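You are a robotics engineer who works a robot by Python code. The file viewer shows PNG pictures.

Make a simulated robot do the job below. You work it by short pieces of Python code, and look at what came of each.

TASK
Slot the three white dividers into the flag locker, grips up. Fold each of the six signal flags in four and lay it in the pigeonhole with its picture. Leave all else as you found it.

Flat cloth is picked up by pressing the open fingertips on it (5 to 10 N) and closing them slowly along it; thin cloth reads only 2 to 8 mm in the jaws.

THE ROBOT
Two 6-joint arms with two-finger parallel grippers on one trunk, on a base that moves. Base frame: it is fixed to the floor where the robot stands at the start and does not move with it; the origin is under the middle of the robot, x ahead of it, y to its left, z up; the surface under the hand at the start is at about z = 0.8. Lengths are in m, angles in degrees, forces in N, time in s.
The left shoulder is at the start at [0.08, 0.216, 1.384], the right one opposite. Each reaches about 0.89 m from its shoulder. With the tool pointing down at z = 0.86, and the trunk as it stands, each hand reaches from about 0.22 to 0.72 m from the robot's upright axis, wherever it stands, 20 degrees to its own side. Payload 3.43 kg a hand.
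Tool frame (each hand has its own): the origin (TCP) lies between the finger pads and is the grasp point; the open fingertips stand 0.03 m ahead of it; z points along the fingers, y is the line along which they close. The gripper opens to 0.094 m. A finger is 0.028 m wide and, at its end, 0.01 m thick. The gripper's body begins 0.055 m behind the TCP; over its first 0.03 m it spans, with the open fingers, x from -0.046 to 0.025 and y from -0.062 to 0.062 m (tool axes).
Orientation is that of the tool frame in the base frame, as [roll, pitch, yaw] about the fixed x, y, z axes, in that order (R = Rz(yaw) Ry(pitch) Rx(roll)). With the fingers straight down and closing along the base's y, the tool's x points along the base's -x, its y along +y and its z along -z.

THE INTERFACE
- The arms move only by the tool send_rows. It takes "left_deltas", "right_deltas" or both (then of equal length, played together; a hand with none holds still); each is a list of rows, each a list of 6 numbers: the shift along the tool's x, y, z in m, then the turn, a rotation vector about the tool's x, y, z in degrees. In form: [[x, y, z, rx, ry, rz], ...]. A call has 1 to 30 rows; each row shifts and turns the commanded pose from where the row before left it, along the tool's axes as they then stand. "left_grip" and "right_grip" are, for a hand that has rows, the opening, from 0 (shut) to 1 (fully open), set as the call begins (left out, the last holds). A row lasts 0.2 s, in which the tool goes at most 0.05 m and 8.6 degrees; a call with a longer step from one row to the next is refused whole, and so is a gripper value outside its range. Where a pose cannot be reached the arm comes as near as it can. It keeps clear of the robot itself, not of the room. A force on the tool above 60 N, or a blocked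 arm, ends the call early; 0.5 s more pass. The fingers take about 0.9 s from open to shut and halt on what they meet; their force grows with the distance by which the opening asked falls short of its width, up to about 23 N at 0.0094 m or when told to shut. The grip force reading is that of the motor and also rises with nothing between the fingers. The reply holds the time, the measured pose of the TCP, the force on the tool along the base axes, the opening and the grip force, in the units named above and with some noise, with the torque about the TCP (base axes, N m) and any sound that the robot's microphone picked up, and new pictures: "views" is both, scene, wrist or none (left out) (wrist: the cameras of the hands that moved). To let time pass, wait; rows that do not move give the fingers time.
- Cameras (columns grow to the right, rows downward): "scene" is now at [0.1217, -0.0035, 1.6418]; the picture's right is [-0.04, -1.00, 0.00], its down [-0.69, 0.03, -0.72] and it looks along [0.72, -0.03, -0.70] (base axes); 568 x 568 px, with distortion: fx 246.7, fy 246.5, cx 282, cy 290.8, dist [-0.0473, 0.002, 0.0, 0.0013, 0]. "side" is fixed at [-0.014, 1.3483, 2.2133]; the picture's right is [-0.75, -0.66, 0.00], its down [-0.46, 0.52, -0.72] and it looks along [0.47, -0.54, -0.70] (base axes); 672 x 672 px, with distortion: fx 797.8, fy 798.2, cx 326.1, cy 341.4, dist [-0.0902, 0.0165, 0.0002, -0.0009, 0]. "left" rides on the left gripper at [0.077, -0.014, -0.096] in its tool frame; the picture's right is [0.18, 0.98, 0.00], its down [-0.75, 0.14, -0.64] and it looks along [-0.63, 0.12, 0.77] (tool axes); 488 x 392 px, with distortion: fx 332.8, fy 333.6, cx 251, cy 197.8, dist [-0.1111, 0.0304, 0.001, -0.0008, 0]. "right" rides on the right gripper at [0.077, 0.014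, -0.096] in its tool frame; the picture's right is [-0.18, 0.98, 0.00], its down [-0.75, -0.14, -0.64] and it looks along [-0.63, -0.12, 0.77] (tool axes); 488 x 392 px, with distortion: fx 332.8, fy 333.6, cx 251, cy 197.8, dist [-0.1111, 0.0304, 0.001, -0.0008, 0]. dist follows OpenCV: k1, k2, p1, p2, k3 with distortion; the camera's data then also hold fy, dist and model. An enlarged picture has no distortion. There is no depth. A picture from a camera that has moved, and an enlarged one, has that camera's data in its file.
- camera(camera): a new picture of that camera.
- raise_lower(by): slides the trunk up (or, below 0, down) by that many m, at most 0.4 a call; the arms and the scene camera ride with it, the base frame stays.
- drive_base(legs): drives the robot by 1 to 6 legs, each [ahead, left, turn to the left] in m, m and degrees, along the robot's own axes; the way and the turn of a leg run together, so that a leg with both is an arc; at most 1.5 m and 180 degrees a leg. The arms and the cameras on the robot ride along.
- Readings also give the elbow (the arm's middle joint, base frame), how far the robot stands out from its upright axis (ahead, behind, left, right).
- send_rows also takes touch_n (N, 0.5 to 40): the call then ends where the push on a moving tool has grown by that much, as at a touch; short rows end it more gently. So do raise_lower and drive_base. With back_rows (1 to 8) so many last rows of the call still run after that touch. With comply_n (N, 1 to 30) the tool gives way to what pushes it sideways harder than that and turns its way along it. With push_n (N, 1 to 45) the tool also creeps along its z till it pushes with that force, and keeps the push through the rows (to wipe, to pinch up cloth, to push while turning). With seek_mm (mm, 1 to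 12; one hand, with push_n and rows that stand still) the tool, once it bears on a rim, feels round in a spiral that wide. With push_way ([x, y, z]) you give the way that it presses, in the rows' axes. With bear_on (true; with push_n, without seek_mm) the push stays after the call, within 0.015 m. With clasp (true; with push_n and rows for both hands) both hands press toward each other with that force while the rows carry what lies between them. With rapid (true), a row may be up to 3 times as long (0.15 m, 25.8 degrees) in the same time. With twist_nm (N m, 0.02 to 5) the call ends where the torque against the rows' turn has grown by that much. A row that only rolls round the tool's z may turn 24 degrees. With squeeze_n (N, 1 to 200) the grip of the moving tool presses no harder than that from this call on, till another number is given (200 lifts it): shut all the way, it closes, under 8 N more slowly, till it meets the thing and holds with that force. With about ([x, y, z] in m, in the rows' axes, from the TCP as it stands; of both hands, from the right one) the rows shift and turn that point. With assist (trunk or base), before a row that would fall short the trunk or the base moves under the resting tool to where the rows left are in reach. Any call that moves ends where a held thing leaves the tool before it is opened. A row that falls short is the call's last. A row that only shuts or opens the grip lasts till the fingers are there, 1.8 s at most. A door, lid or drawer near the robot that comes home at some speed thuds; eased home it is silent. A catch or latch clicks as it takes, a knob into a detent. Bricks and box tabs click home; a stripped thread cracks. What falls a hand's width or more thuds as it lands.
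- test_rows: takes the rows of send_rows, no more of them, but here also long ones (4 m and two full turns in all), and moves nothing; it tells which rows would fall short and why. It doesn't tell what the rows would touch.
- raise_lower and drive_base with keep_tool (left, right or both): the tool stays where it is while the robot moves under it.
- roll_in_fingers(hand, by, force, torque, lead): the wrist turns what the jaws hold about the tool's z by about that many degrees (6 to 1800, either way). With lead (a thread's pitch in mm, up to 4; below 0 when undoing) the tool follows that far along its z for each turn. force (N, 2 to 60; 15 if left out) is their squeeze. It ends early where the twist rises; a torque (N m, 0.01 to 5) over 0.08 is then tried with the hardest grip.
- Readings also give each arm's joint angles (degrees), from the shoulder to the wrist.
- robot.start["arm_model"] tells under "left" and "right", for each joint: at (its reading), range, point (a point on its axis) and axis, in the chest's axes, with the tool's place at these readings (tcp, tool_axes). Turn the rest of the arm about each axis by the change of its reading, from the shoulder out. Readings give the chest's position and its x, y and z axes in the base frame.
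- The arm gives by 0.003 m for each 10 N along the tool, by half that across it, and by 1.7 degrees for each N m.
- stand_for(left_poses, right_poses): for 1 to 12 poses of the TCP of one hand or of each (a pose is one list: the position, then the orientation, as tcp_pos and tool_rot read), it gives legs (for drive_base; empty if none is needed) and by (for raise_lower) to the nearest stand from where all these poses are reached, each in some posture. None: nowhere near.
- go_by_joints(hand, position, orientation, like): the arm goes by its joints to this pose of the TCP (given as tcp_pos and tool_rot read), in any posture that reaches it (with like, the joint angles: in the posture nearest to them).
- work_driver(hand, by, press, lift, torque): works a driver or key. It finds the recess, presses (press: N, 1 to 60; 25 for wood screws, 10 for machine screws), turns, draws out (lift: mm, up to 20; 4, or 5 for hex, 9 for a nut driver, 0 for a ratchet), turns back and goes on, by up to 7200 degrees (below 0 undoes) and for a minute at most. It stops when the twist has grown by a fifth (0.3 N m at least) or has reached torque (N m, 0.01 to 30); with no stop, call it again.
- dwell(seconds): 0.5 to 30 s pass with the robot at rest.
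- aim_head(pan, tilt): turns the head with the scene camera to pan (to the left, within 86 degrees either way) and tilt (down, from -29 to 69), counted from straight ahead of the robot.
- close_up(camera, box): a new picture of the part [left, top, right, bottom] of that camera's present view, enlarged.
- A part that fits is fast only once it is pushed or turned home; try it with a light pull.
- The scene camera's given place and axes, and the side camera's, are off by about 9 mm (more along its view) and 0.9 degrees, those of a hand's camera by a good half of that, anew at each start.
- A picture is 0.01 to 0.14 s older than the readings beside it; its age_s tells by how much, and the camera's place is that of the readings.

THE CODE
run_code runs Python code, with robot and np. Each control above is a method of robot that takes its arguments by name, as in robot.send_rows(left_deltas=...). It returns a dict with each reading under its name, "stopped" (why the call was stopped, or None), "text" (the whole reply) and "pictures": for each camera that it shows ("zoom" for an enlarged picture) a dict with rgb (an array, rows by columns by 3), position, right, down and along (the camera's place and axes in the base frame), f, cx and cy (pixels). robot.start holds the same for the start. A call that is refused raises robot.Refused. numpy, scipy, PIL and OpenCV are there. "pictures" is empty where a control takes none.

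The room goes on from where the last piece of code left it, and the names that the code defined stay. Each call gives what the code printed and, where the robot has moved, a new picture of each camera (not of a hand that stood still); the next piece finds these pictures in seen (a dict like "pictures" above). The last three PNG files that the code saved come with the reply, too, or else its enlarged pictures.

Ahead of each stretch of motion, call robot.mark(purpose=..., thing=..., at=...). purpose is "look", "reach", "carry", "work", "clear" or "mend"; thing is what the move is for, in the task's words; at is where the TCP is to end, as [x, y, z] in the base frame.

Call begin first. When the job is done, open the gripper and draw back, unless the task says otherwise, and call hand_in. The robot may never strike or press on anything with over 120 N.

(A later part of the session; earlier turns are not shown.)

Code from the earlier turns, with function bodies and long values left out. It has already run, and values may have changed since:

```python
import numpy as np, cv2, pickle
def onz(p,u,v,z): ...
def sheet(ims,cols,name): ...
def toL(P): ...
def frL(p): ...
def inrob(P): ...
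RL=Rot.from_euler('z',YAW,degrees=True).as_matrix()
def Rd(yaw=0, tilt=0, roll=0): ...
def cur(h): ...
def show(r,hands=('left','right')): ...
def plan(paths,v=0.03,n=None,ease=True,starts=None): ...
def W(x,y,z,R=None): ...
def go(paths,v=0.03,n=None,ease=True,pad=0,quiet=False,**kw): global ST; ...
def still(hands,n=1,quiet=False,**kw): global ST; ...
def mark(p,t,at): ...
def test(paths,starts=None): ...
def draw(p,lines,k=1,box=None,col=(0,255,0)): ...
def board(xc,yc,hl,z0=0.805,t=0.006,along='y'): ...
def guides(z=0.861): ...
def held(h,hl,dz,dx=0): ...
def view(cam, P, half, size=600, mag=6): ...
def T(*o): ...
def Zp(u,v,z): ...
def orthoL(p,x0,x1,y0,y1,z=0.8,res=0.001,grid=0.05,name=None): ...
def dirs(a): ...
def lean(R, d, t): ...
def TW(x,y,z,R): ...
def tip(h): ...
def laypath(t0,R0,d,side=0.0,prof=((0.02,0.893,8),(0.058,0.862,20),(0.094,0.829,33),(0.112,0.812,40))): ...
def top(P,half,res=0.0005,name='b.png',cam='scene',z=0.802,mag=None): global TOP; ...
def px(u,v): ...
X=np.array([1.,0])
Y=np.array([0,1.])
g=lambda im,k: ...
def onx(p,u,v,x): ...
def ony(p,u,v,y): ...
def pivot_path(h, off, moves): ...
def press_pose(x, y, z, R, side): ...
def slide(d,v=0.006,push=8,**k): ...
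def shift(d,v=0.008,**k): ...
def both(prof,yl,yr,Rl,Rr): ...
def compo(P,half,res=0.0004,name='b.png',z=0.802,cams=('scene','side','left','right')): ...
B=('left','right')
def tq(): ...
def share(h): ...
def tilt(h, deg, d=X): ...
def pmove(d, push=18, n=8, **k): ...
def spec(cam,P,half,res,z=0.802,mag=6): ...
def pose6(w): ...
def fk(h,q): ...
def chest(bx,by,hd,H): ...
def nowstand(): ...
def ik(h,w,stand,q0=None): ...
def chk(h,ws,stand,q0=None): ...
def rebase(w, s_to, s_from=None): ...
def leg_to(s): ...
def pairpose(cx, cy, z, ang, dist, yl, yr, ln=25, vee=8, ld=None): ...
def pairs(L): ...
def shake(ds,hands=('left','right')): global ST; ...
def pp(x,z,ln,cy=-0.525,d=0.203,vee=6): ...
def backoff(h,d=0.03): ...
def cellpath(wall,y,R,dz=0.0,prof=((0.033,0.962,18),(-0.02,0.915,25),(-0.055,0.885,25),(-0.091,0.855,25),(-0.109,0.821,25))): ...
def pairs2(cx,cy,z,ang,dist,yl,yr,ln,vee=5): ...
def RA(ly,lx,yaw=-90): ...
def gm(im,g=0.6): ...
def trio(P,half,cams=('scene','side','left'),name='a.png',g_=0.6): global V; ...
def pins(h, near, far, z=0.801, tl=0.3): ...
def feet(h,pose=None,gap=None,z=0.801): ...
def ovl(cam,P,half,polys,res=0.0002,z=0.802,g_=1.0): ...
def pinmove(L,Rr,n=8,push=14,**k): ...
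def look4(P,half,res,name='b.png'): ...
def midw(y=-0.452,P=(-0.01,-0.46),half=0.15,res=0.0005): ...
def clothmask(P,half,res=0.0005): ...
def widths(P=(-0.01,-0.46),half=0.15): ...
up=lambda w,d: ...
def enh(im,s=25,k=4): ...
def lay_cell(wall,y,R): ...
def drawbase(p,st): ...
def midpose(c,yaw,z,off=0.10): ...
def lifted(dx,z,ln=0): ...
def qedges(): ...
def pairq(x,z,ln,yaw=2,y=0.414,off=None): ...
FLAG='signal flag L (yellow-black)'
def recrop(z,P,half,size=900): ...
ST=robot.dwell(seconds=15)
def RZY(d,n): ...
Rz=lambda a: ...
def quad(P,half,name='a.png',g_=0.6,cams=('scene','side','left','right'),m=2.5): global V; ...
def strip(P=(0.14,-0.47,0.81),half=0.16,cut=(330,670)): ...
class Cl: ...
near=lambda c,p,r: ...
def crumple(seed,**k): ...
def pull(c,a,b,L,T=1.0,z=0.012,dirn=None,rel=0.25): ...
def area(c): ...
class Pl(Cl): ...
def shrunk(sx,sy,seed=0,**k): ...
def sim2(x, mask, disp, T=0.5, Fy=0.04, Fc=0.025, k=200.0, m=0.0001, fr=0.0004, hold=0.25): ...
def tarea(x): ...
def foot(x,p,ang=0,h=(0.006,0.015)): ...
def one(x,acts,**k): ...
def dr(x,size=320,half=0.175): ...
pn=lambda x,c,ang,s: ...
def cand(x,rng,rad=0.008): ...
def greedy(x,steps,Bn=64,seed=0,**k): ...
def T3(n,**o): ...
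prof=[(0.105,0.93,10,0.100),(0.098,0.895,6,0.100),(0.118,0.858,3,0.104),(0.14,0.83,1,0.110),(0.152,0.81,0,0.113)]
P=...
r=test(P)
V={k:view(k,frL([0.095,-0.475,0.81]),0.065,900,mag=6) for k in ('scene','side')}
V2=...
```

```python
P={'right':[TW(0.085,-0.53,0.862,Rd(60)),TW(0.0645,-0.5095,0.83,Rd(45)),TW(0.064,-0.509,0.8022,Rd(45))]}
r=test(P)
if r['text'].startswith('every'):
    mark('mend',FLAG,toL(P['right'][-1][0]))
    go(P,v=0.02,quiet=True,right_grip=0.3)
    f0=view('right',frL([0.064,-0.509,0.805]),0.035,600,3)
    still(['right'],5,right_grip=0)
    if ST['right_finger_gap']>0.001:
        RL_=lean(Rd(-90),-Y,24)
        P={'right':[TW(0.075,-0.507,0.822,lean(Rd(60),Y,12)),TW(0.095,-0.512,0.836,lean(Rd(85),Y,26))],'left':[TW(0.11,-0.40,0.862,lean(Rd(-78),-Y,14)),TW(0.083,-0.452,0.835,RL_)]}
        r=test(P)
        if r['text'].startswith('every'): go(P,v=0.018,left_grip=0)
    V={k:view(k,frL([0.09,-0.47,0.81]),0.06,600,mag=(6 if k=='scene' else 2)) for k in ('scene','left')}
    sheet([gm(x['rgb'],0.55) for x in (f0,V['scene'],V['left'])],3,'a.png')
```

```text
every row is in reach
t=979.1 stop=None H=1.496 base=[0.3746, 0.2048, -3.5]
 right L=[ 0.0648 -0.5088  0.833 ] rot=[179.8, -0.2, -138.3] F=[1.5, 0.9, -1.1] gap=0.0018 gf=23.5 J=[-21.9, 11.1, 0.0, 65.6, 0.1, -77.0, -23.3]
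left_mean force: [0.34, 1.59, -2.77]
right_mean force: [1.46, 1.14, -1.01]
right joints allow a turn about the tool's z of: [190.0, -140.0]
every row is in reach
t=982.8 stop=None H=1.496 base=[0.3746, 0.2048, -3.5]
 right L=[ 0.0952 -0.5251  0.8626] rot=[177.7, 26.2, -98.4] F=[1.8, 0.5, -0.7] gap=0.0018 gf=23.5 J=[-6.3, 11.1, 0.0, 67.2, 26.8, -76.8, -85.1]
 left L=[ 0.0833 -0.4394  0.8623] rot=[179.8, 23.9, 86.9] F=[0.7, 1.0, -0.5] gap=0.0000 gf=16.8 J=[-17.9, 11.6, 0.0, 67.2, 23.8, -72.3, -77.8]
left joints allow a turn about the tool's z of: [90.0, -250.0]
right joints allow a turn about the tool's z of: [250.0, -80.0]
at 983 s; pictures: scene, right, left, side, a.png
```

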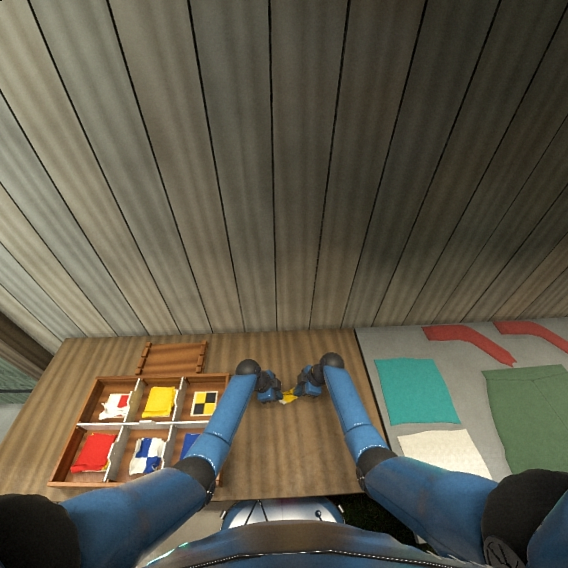

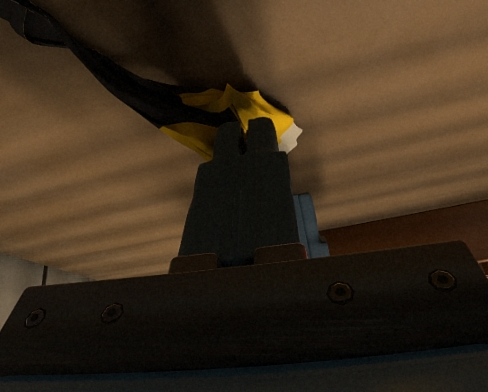

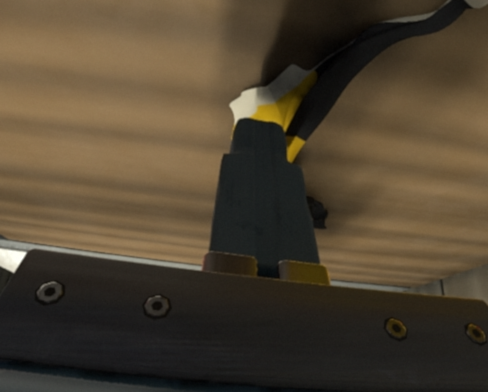

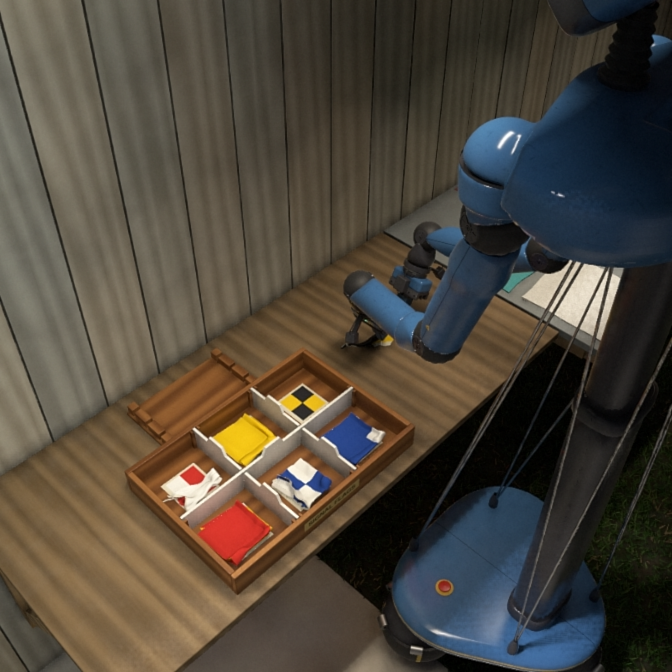

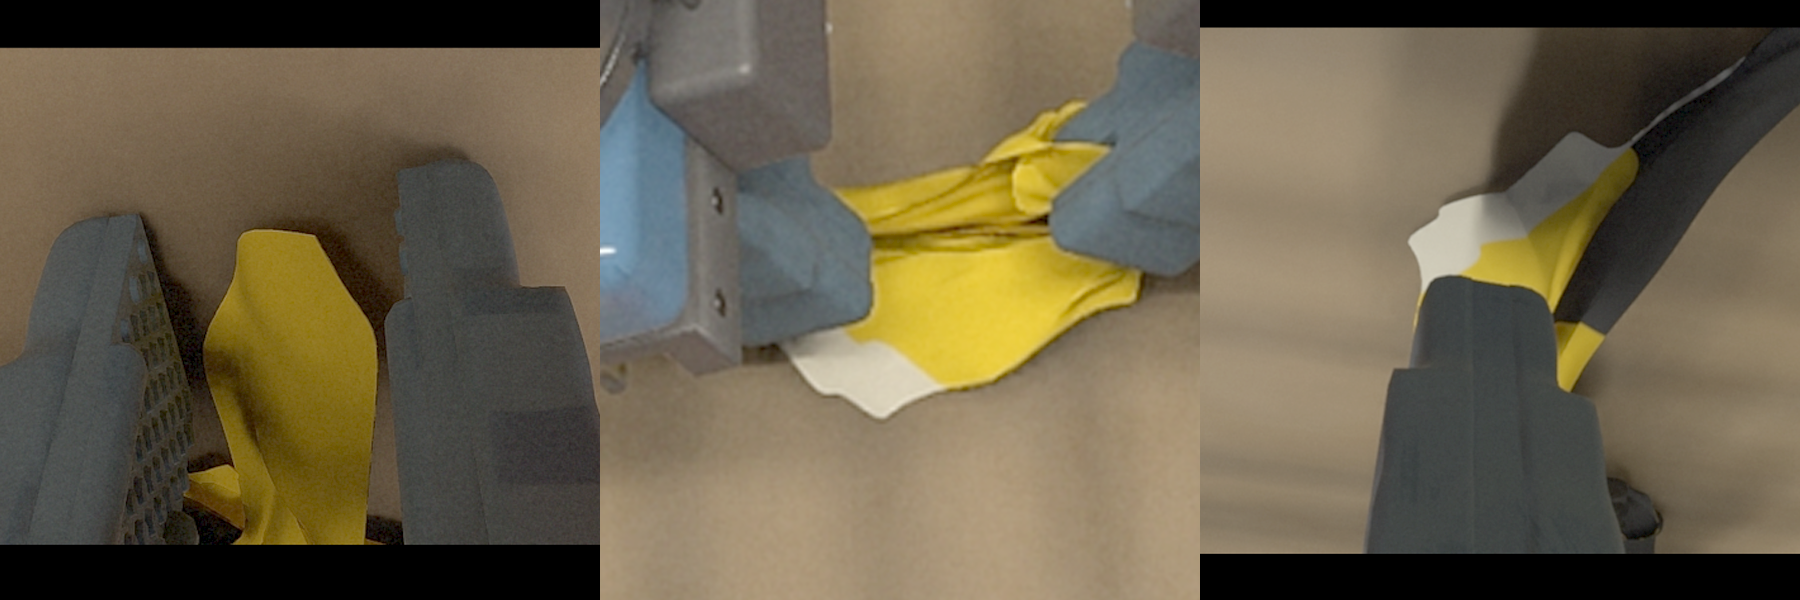

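```python
Yh=T3('Yh',scene=(280,417),left=(208,240))
Rp=lean(Rd(-90),-Y,22); cy=Yh[1]-0.012; cx=Yh[0]+0.006
P={'left':[TW(cx,cy+0.004,0.82,Rp),TW(cx,cy,0.8085,Rp)],'right':[TW(0.10,-0.516,0.836,lean(Rd(88),Y,26)),TW(0.105,-0.518,0.836,lean(Rd(90),Y,26))]}
P2={'right':[TW(0.14,-0.522,0.83,lean(Rd(95),Y,18)),TW(0.175,-0.522,0.818,lean(lean(Rd(100),Y,8),-X,8)),TW(0.198,-0.52,0.809,lean(Rd(105),-X,12))]}
r=test(P); r2=test(P2)
if r['text'].startswith('every') and r2['text'].startswith('every') and abs(Yh[2]-0.802)<0.006:
    mark('mend',FLAG,toL(P['left'][-1][0]))
    go(P,v=0.012,quiet=True)
    still(['left'],5,push_n=8,push_way=[float(q) for q in Rp.T@np.array([0,0,-1.])],bear_on=True)
    mark('mend',FLAG,toL(P2['right'][-1][0]))
    go(P2,v=0.012)
    quad([0.135,-0.475,0.81],0.13,m=1.2,g_=0.55)
```

```text
Yh [ 0.0701 -0.465   0.8033] [0.0, 0.0]
every row is in reach
right hand would fall short: row 2, 3 (row 2: the arm is stretched; short by 0.007 m and 2.0 degrees; the last pose is in reach with the trunk moved by -0.2 m; with assist the robot looks for a place from which the rows are in reach)
at 983 s; pictures: scene, side
```

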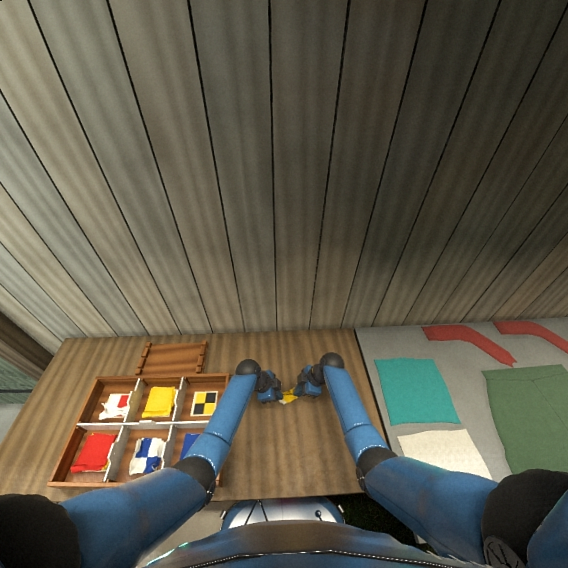

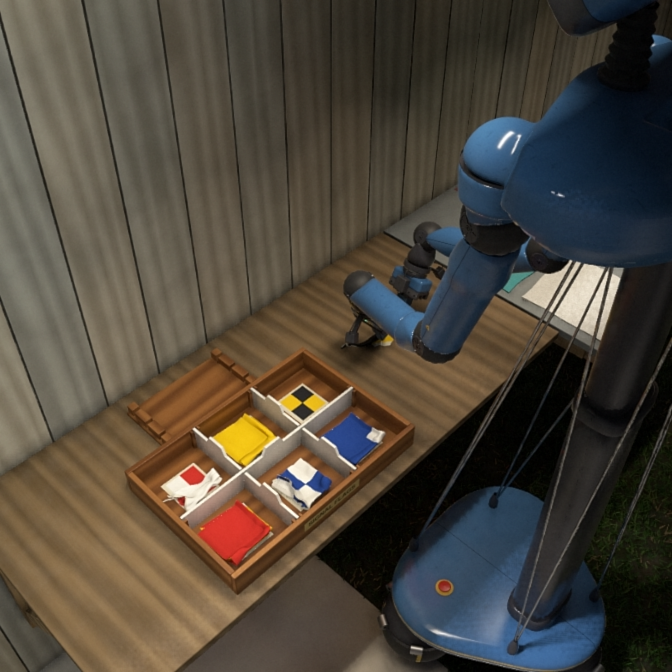

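```python
mark('mend',FLAG,toL(P['left'][-1][0]))
ST=robot.raise_lower(by=-0.10,keep_tool='both'); show(ST)
r=test(P); r2=test(P2)
if r['text'].startswith('every') and r2['text'].startswith('every'):
    go(P,v=0.012,quiet=True)
    still(['left'],5,push_n=8,push_way=[float(q) for q in Rp.T@np.array([0,0,-1.])],bear_on=True)
    mark('mend',FLAG,toL(P2['right'][-1][0]))
    go(P2,v=0.012)
    quad([0.135,-0.475,0.81],0.13,m=1.2,g_=0.55)
```

```text
t=984.8 stop=None H=1.398 base=[0.3746, 0.2048, -3.5]
 left L=[ 0.0833 -0.4401  0.8629] rot=[179.8, 23.9, 86.9] F=[-0.1, 1.7, -1.8] gap=0.0000 gf=16.6 J=[-17.9, 9.1, 0.0, 88.3, 22.5, -89.3, -70.3]
 right L=[ 0.0951 -0.5254  0.8629] rot=[177.7, 26.2, -98.5] F=[1.3, 0.9, 0.4] gap=0.0018 gf=23.4 J=[-6.3, 8.5, 0.0, 88.4, 26.1, -93.5, -76.8]
every row is in reach
every row is in reach
t=987.7 stop=None H=1.398 base=[0.3746, 0.2049, -3.5]
 left L=[ 0.076  -0.4657  0.8336] rot=[179.6, 22.3, 86.8] F=[0.9, 1.5, 6.8] gap=0.0000 gf=16.6 J=[-22.3, 10.0, 0.0, 82.2, 20.5, -83.4, -68.2]
left_mean force: [-0.4, 1.74, 6.15]
right_mean force: [2.32, 1.09, -0.01]
left joints allow a turn about the tool's z of: [100.0, -240.0]
t=991.5 stop=None H=1.396 base=[0.3746, 0.2049, -3.5]
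 right L=[ 0.2046 -0.5196  0.8378] rot=[168.4, 3.1, -78.2] F=[-0.5, 0.9, 0.5] gap=0.0018 gf=23.2 J=[-14.3, 46.2, 0.0, 25.8, 2.9, -83.7, -91.9]
right joints allow a turn about the tool's z of: [260.0, -80.0]
at 991 s; pictures: scene, right, left, side, a.png
```

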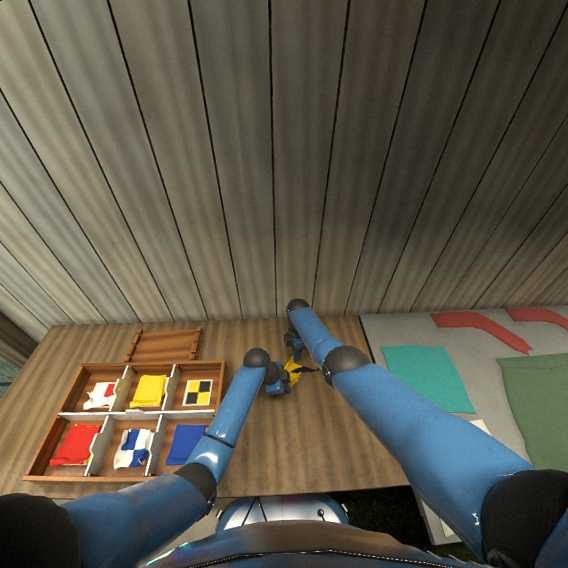

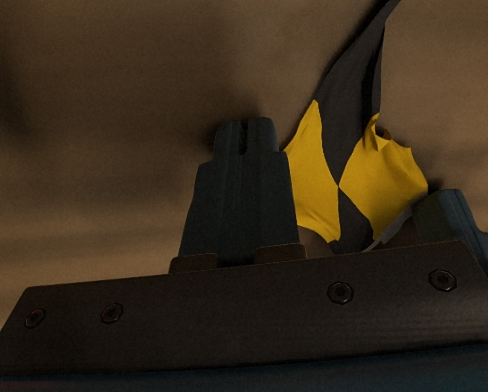

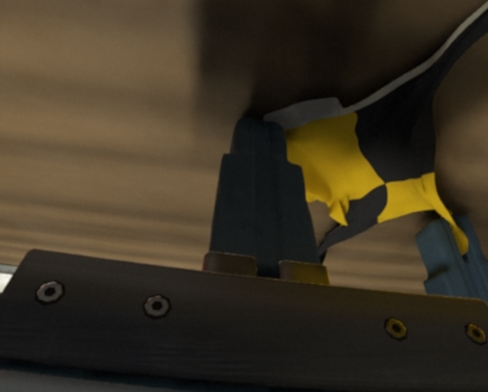

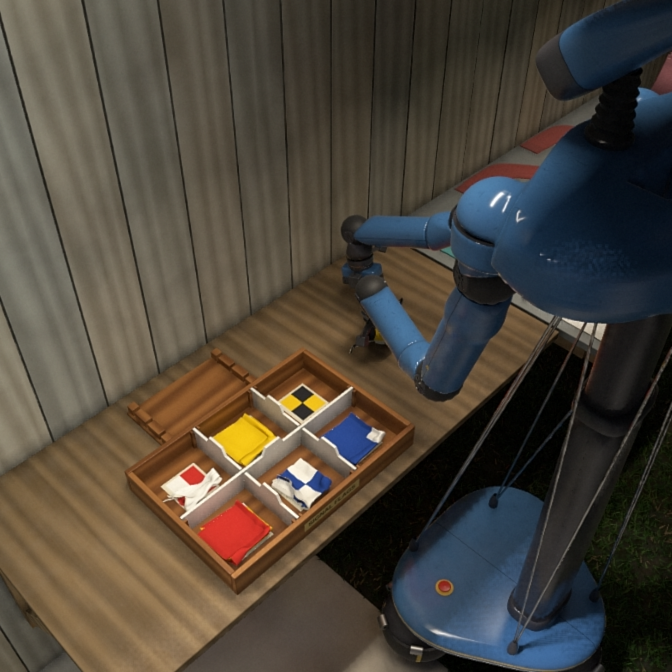

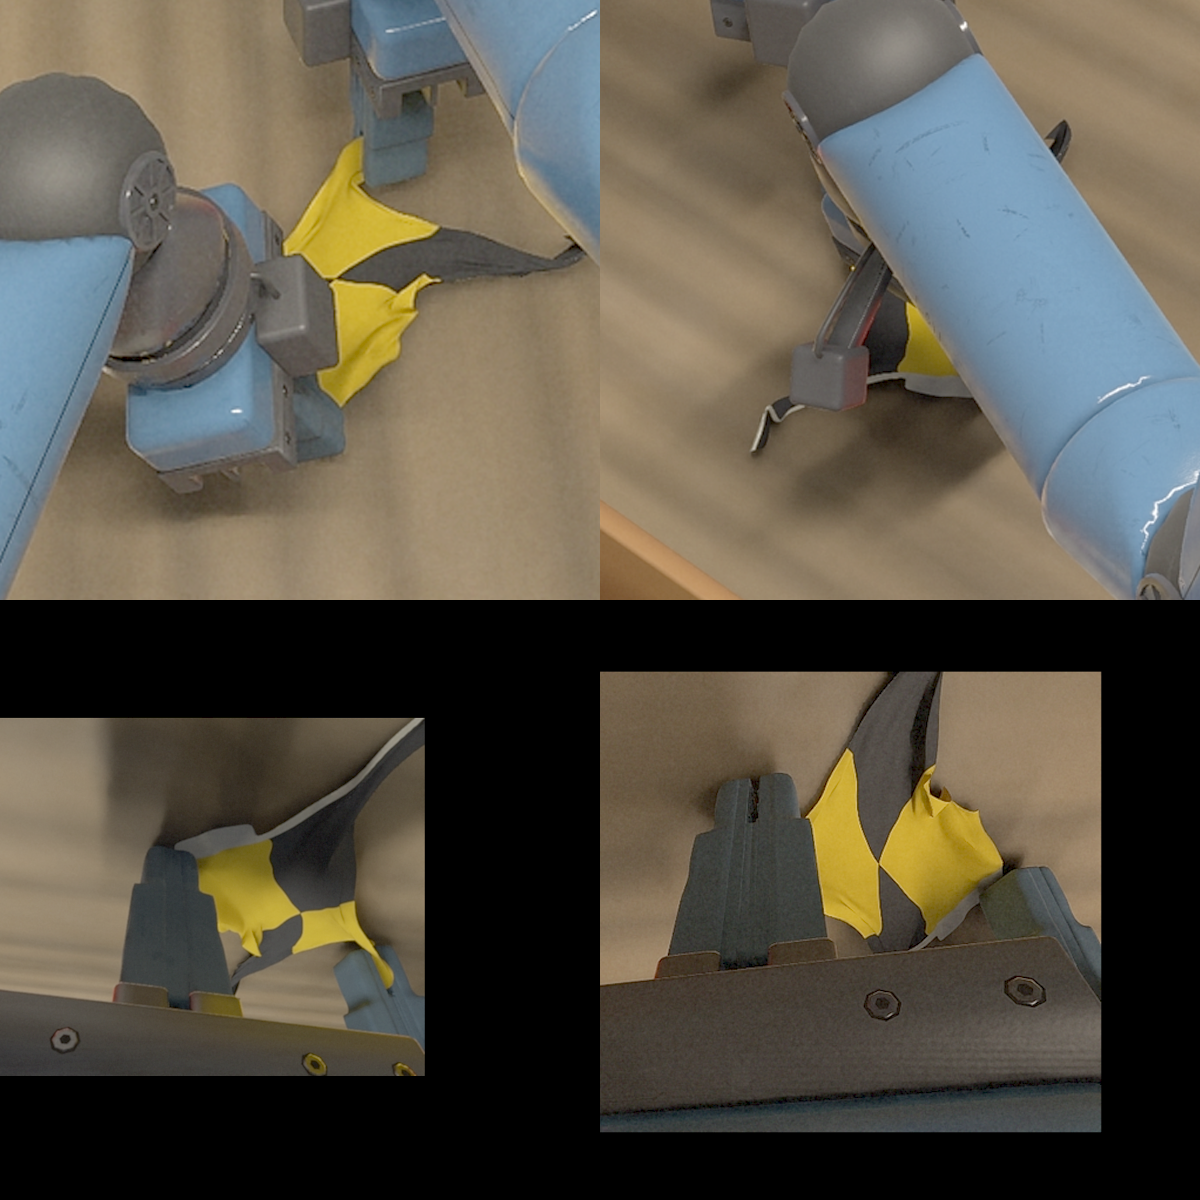

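```python
p,R=cur('left'); t=tip('left'); print(t)
pw=[float(q) for q in R.T@np.array([0,0,-1.])]
mark('mend',FLAG,[0.062,-0.402,0.834])
go({'left':[(p+RL@np.array([-0.012,0.062,0]),R)]},v=0.008,push_n=8,push_way=pw)
still(['right'],2,quiet=True,right_grip=0.16)
a=tip('left')
P={'left':[TW(a[0],a[1],0.83,lean(Rd(-88),-Y,18)),TW(0.095,-0.365,0.875,Rd(-60))],'right':[TW(0.205,-0.528,0.835,lean(Rd(105),-X,9)),TW(0.175,-0.57,0.875,Rd(120))]}
r=test(P)
if r['text'].startswith('every'):
    go({h:w[:1] for h,w in P.items()},v=0.02,quiet=True)
    go({h:w[1:] for h,w in P.items()},v=0.025,left_grip=0.95,right_grip=0.9)
    look4((0.13,-0.465),0.15,0.0005)
```

```text
[ 0.0762 -0.4771  0.8058]
t=993.6 stop=None H=1.396 base=[0.3746, 0.2048, -3.5]
 left L=[ 0.0653 -0.4046  0.8336] rot=[179.3, 22.6, 86.7] F=[0.4, -5.1, 8.3] gap=0.0000 gf=17.0 J=[-14.4, 4.8, 0.0, 89.1, 21.7, -87.5, -75.1]
left joints allow a turn about the tool's z of: [90.0, -240.0]
every row is in reach
t=999.4 stop=None H=1.396 base=[0.3746, 0.2049, -3.5]
 left L=[ 0.0956 -0.3654  0.9051] rot=[-179.9, -0.3, 116.6] F=[-2.1, 1.4, -2.9] gap=0.0896 gf=0.1 J=[-18.5, 12.6, 0.0, 94.8, -0.1, -107.7, -41.5]
 right L=[ 0.1742 -0.5699  0.9041] rot=[179.8, -0.3, -63.0] F=[2.3, -0.1, 0.0] gap=0.0844 gf=0.0 J=[-10.8, 23.2, 0.0, 79.2, -0.4, -102.4, -109.7]
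left joints allow a turn about the tool's z of: [130.0, -210.0]
right joints allow a turn about the tool's z of: [280.0, -60.0]
at 999 s; pictures: scene, right, left, side, b.png
```

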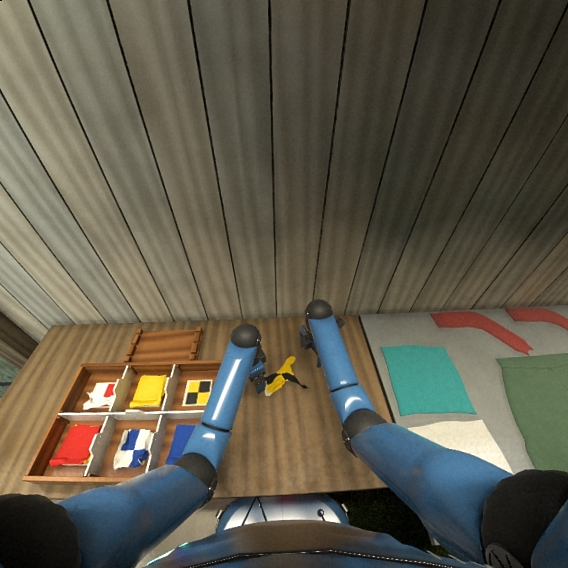

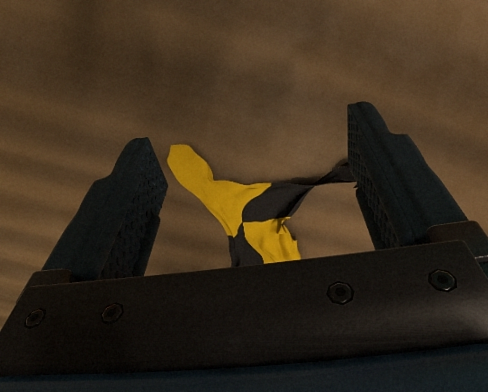

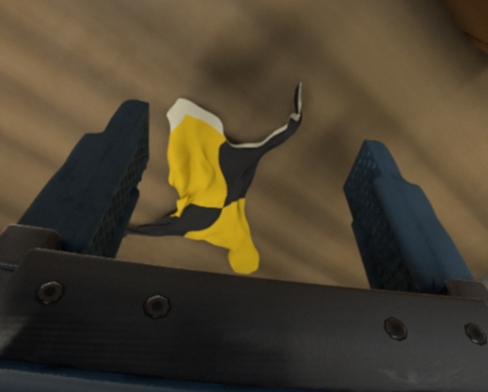

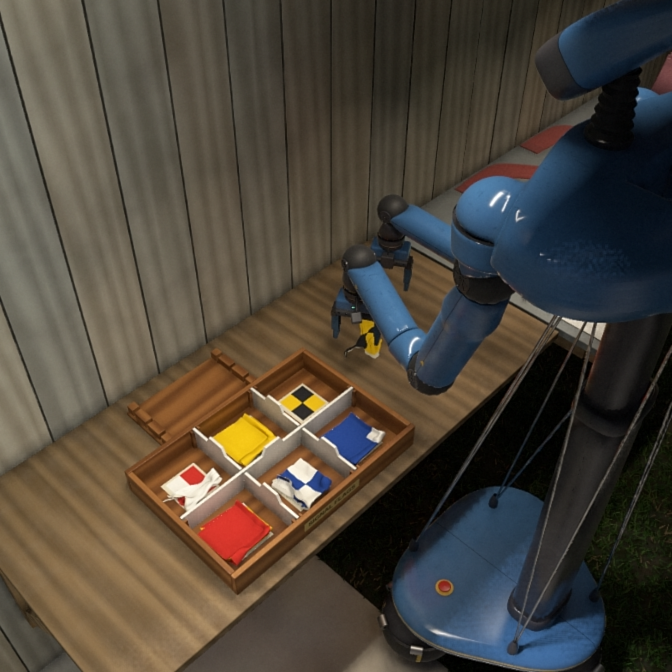

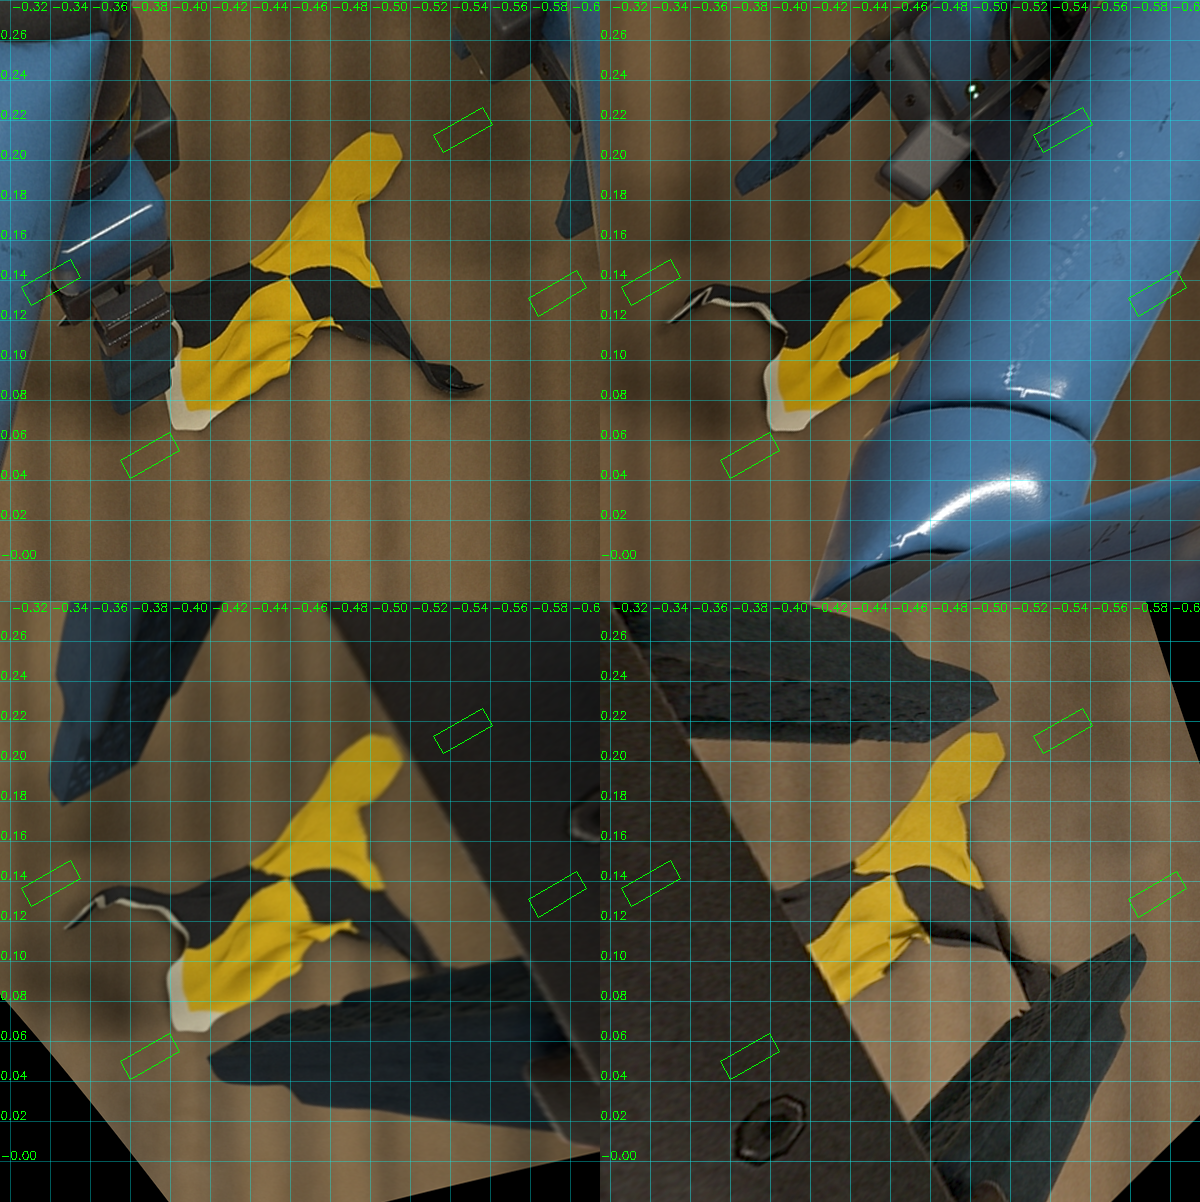

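```python
pl,gl=pins('left',(0.067,-0.404),(0.123,-0.356),0.8035); pr,gr=pins('right',(0.092,-0.541),(0.192,-0.509),0.8035)
up=lambda w,d:(w[0]+np.array([0,0,d]),w[1])
print(gl,gr)
P={'left':[up(pl,0.028),pl],'right':[up(pr,0.028),pr]}
r=test(P)
if r['text'].startswith('every'):
    mark('mend',FLAG,toL(pl[0]))
    go(P,v=0.018,quiet=True,left_grip=gl,right_grip=gr)
    still(B,5,push_n=12,quiet=True); share('left'); share('right')
    def pinto(L,Rr,push=12,v=0.007):
        # slide with the fingers as they stand; L, Rr = (centre x, centre y, angle of the pair from x)
        w={h:[(np.array([*frL([c[0],c[1],0])[:2],cur(h)[0][2]]),lean(Rd((-90 if h=='left' else 90)+c[2]),-X,0.3))] for h,c in(('left',L),('right',Rr)) if c is not None}
        mark('mend',FLAG,toL(list(w.values())[0][0][0])); go(w,v=v,push_n=push,quiet=True)
        for h in w: share(h)
        print(ST['stopped'])
    pinto((0.12,-0.365,0),(0.125,-0.565,0),v=0.02)
    look4((0.125,-0.465),0.15,0.0005)
```

```text
0.6782591027483311 1.0
every row is in reach
left F [ 1.1  2.7 11.1] M [-0.15 -0.12  0.17] centre of load x 0.0078 y -0.0208  half span 0.0367
right F [ 0.7 -0.5 14. ] M [-0.22  0.53  0.09] centre of load x -0.0394 y -0.0146  half span 0.0518
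left F [-4.   0.2  9.7] M [-0.3  -0.54 -0.2 ] centre of load x 0.0680 y -0.0315  half span 0.0364
right F [ 4.5  5.2 10.2] M [ 0.02  0.63 -0.16] centre of load x -0.0750 y -0.0133  half span 0.0516
None
at 1006 s; pictures: scene, right, left, side, b.png
```

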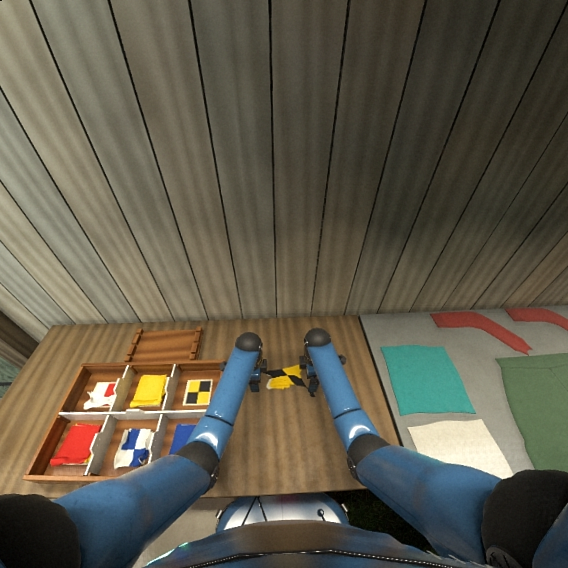

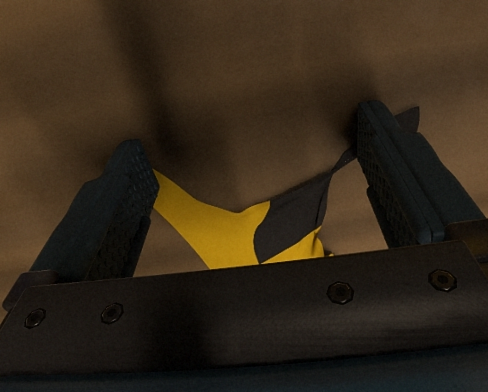

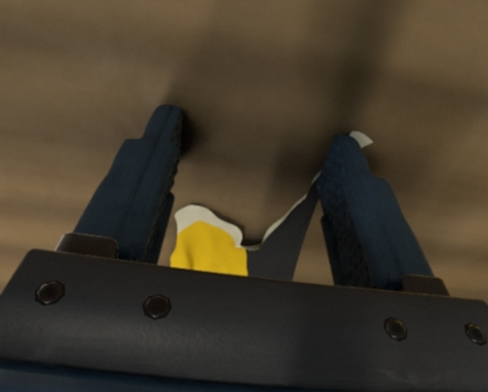

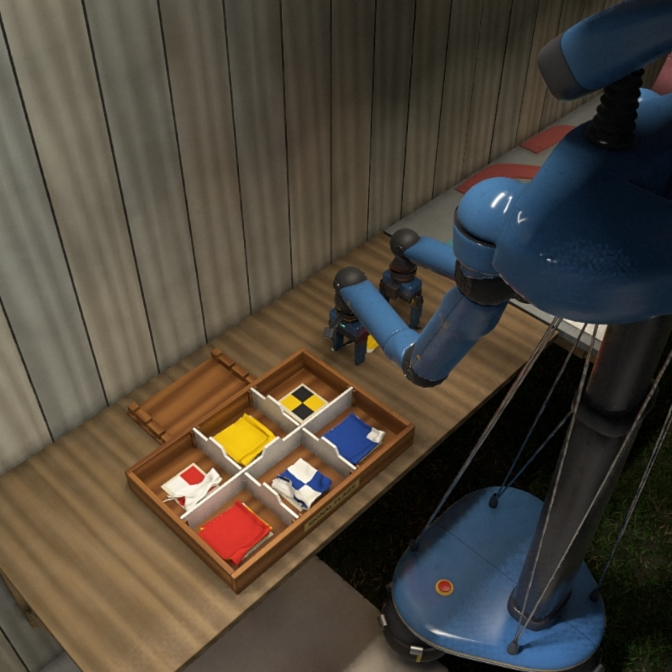

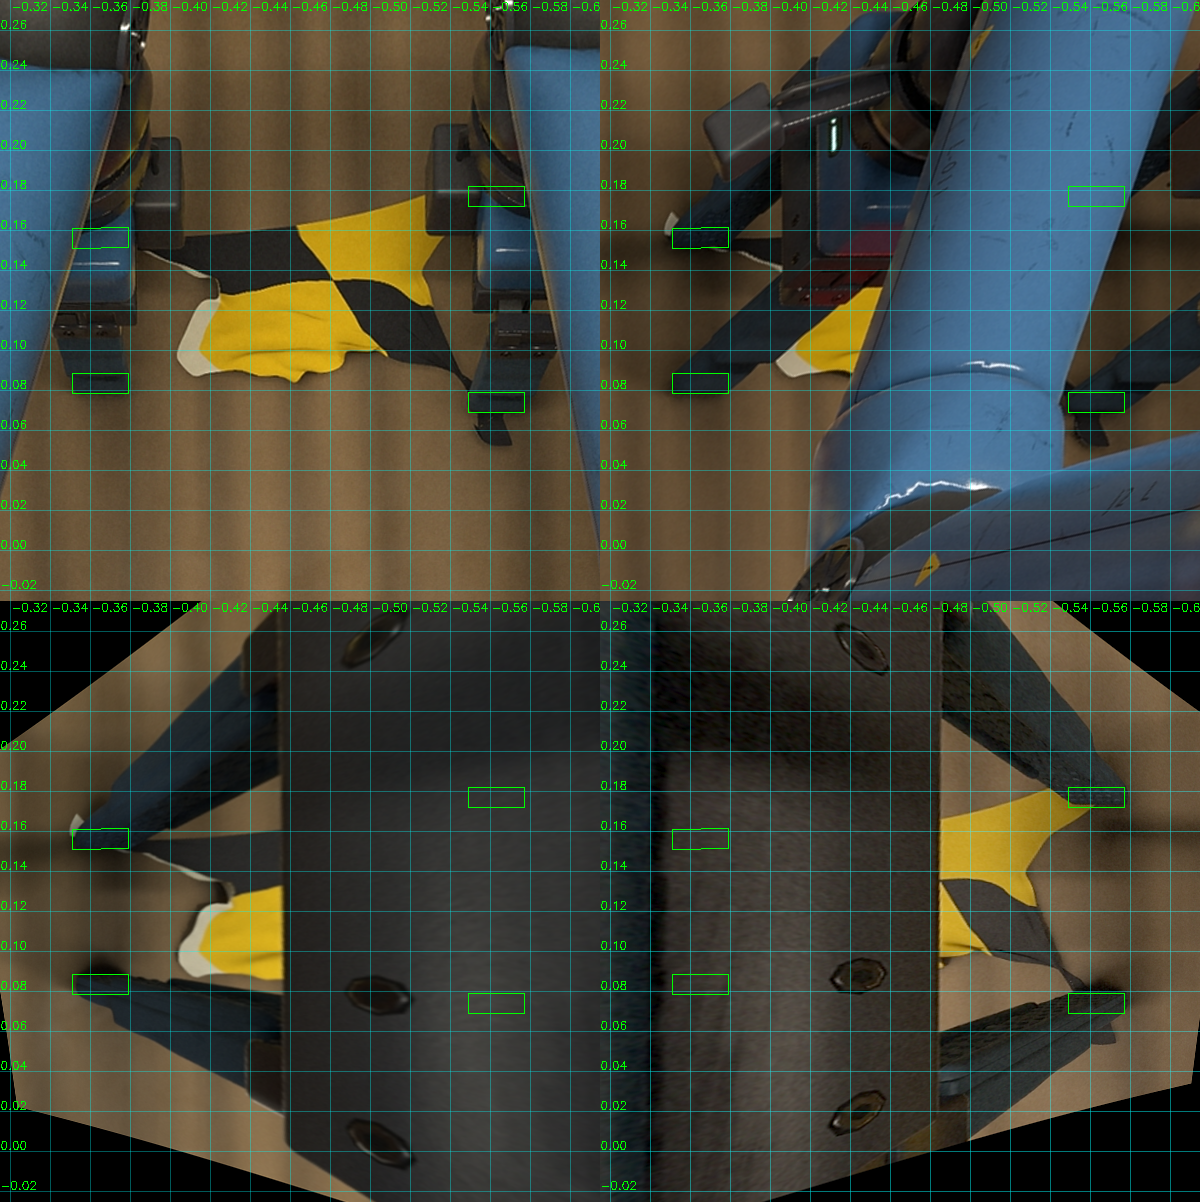

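```python
def onepin(h,c,side,t=8,yaw=0,z=0.802):
    # pose that presses one finger only: side -1 = near finger, +1 = far finger; c = that fingertip's middle
    e=np.array([np.cos(np.radians(yaw)),np.sin(np.radians(yaw)),0]); R=lean(Rd((-90 if h=='left' else 90)+yaw),-side*e,t)
    yv=RL.T@R[:,1]; yv*=np.sign(yv@e)*side; m=np.array([c[0],c[1],z])-yv*(ST[h+'_finger_gap']/2+0.004)
    return TW(*m,R)
w1=onepin('left',(0.094,-0.407),-1,z=0.804); w2=onepin('left',(0.073,-0.364),-1)
P={'left':[up(cur('left'),0.016),up(w1,0.014),w1]}
r=test(P)
if r['text'].startswith('every'):
    mark('mend',FLAG,toL(w2[0]))
    go(P,v=0.014,quiet=True)
    still(['left'],4,push_n=9,quiet=True); share('left')
    go({'left':[(np.array([*w2[0][:2],cur('left')[0][2]]),w2[1])]},v=0.008,push_n=9); share('left'); share('right')
    look4((0.125,-0.465),0.15,0.0005)
```

```text
every row is in reach
left F [0.4 2.3 8.2] M [-0.17  0.32 -0.12] centre of load x -0.0405 y -0.0291  half span 0.0366
t=1010.4 stop=None H=1.396 base=[0.3746, 0.2049, -3.5]
 left L=[ 0.1051 -0.3668  0.8361] rot=[171.8, 0.5, 87.0] F=[2.3, -3.1, 10.3] gap=0.0626 gf=0.0 J=[-19.2, 8.8, 0.0, 86.9, -2.3, -88.0, -70.4]
left joints allow a turn about the tool's z of: [100.0, -240.0]
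left F [ 2.3 -3.1 10.3] M [-0.3   0.19  0.05] centre of load x -0.0251 y -0.0201  half span 0.0363
right F [ 3.1  4.7 12. ] M [-0.05  0.6  -0.18] centre of load x -0.0577 y -0.0159  half span 0.0518
at 1010 s; pictures: scene, left, side, b.png
```

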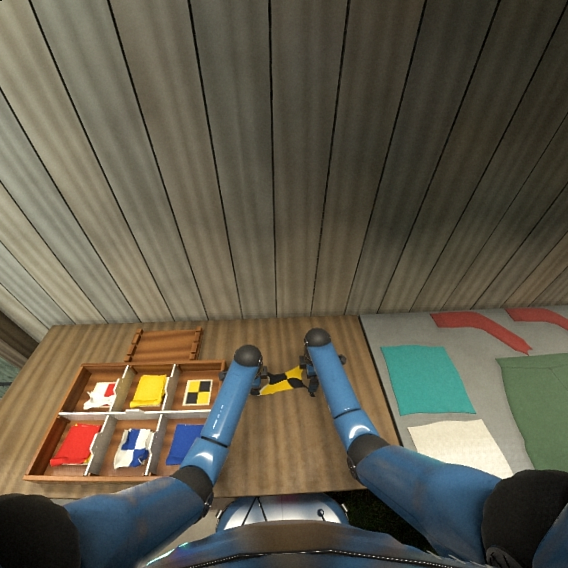

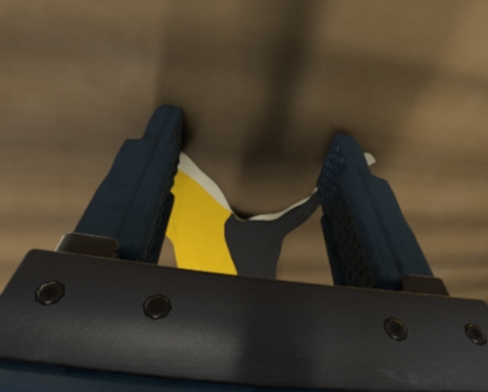

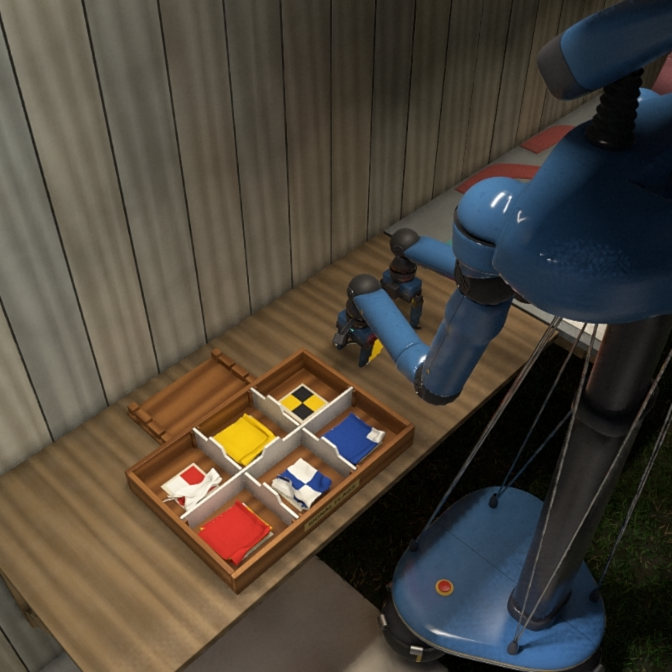

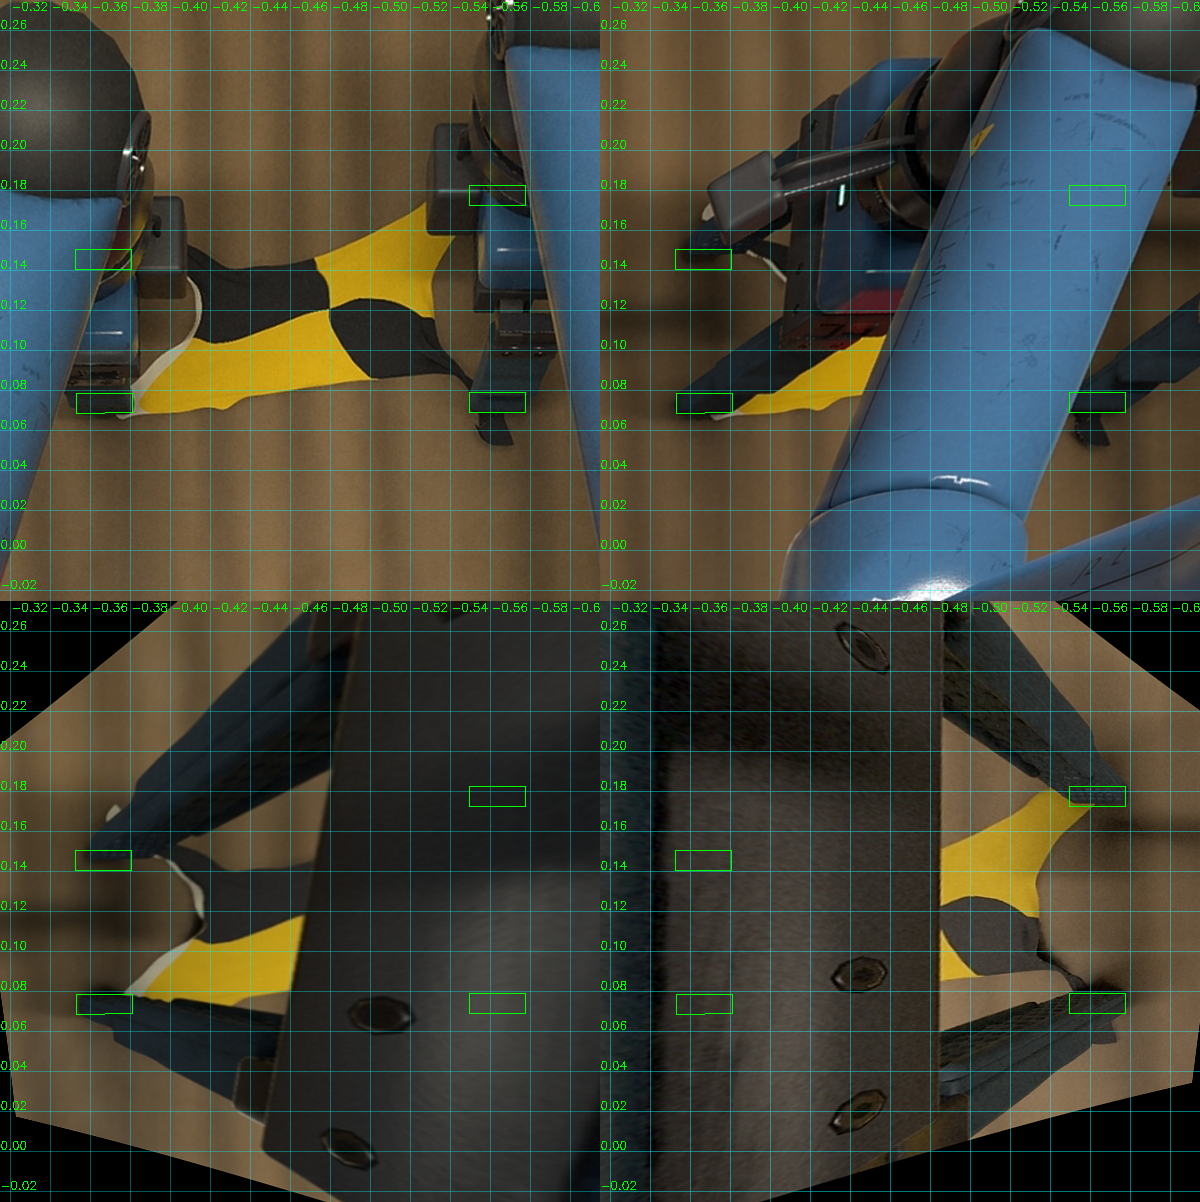

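```python
mark('mend',FLAG,[0.10,-0.565,0.865])
w=onepin('right',(0.05,-0.558),-1,z=0.83)
go({'right':[up(cur('right'),0.014),w]},v=0.014,quiet=True)
a=ovl('right',(0.08,-0.545),0.06,feet('right'),0.00015,g_=0.5); b=ovl('scene',(0.08,-0.545),0.06,feet('right'),0.00015,g_=0.5)
sheet([a,b],2,'a.png')
```

```text
at 1013 s; pictures: scene, right, side, a.png
```

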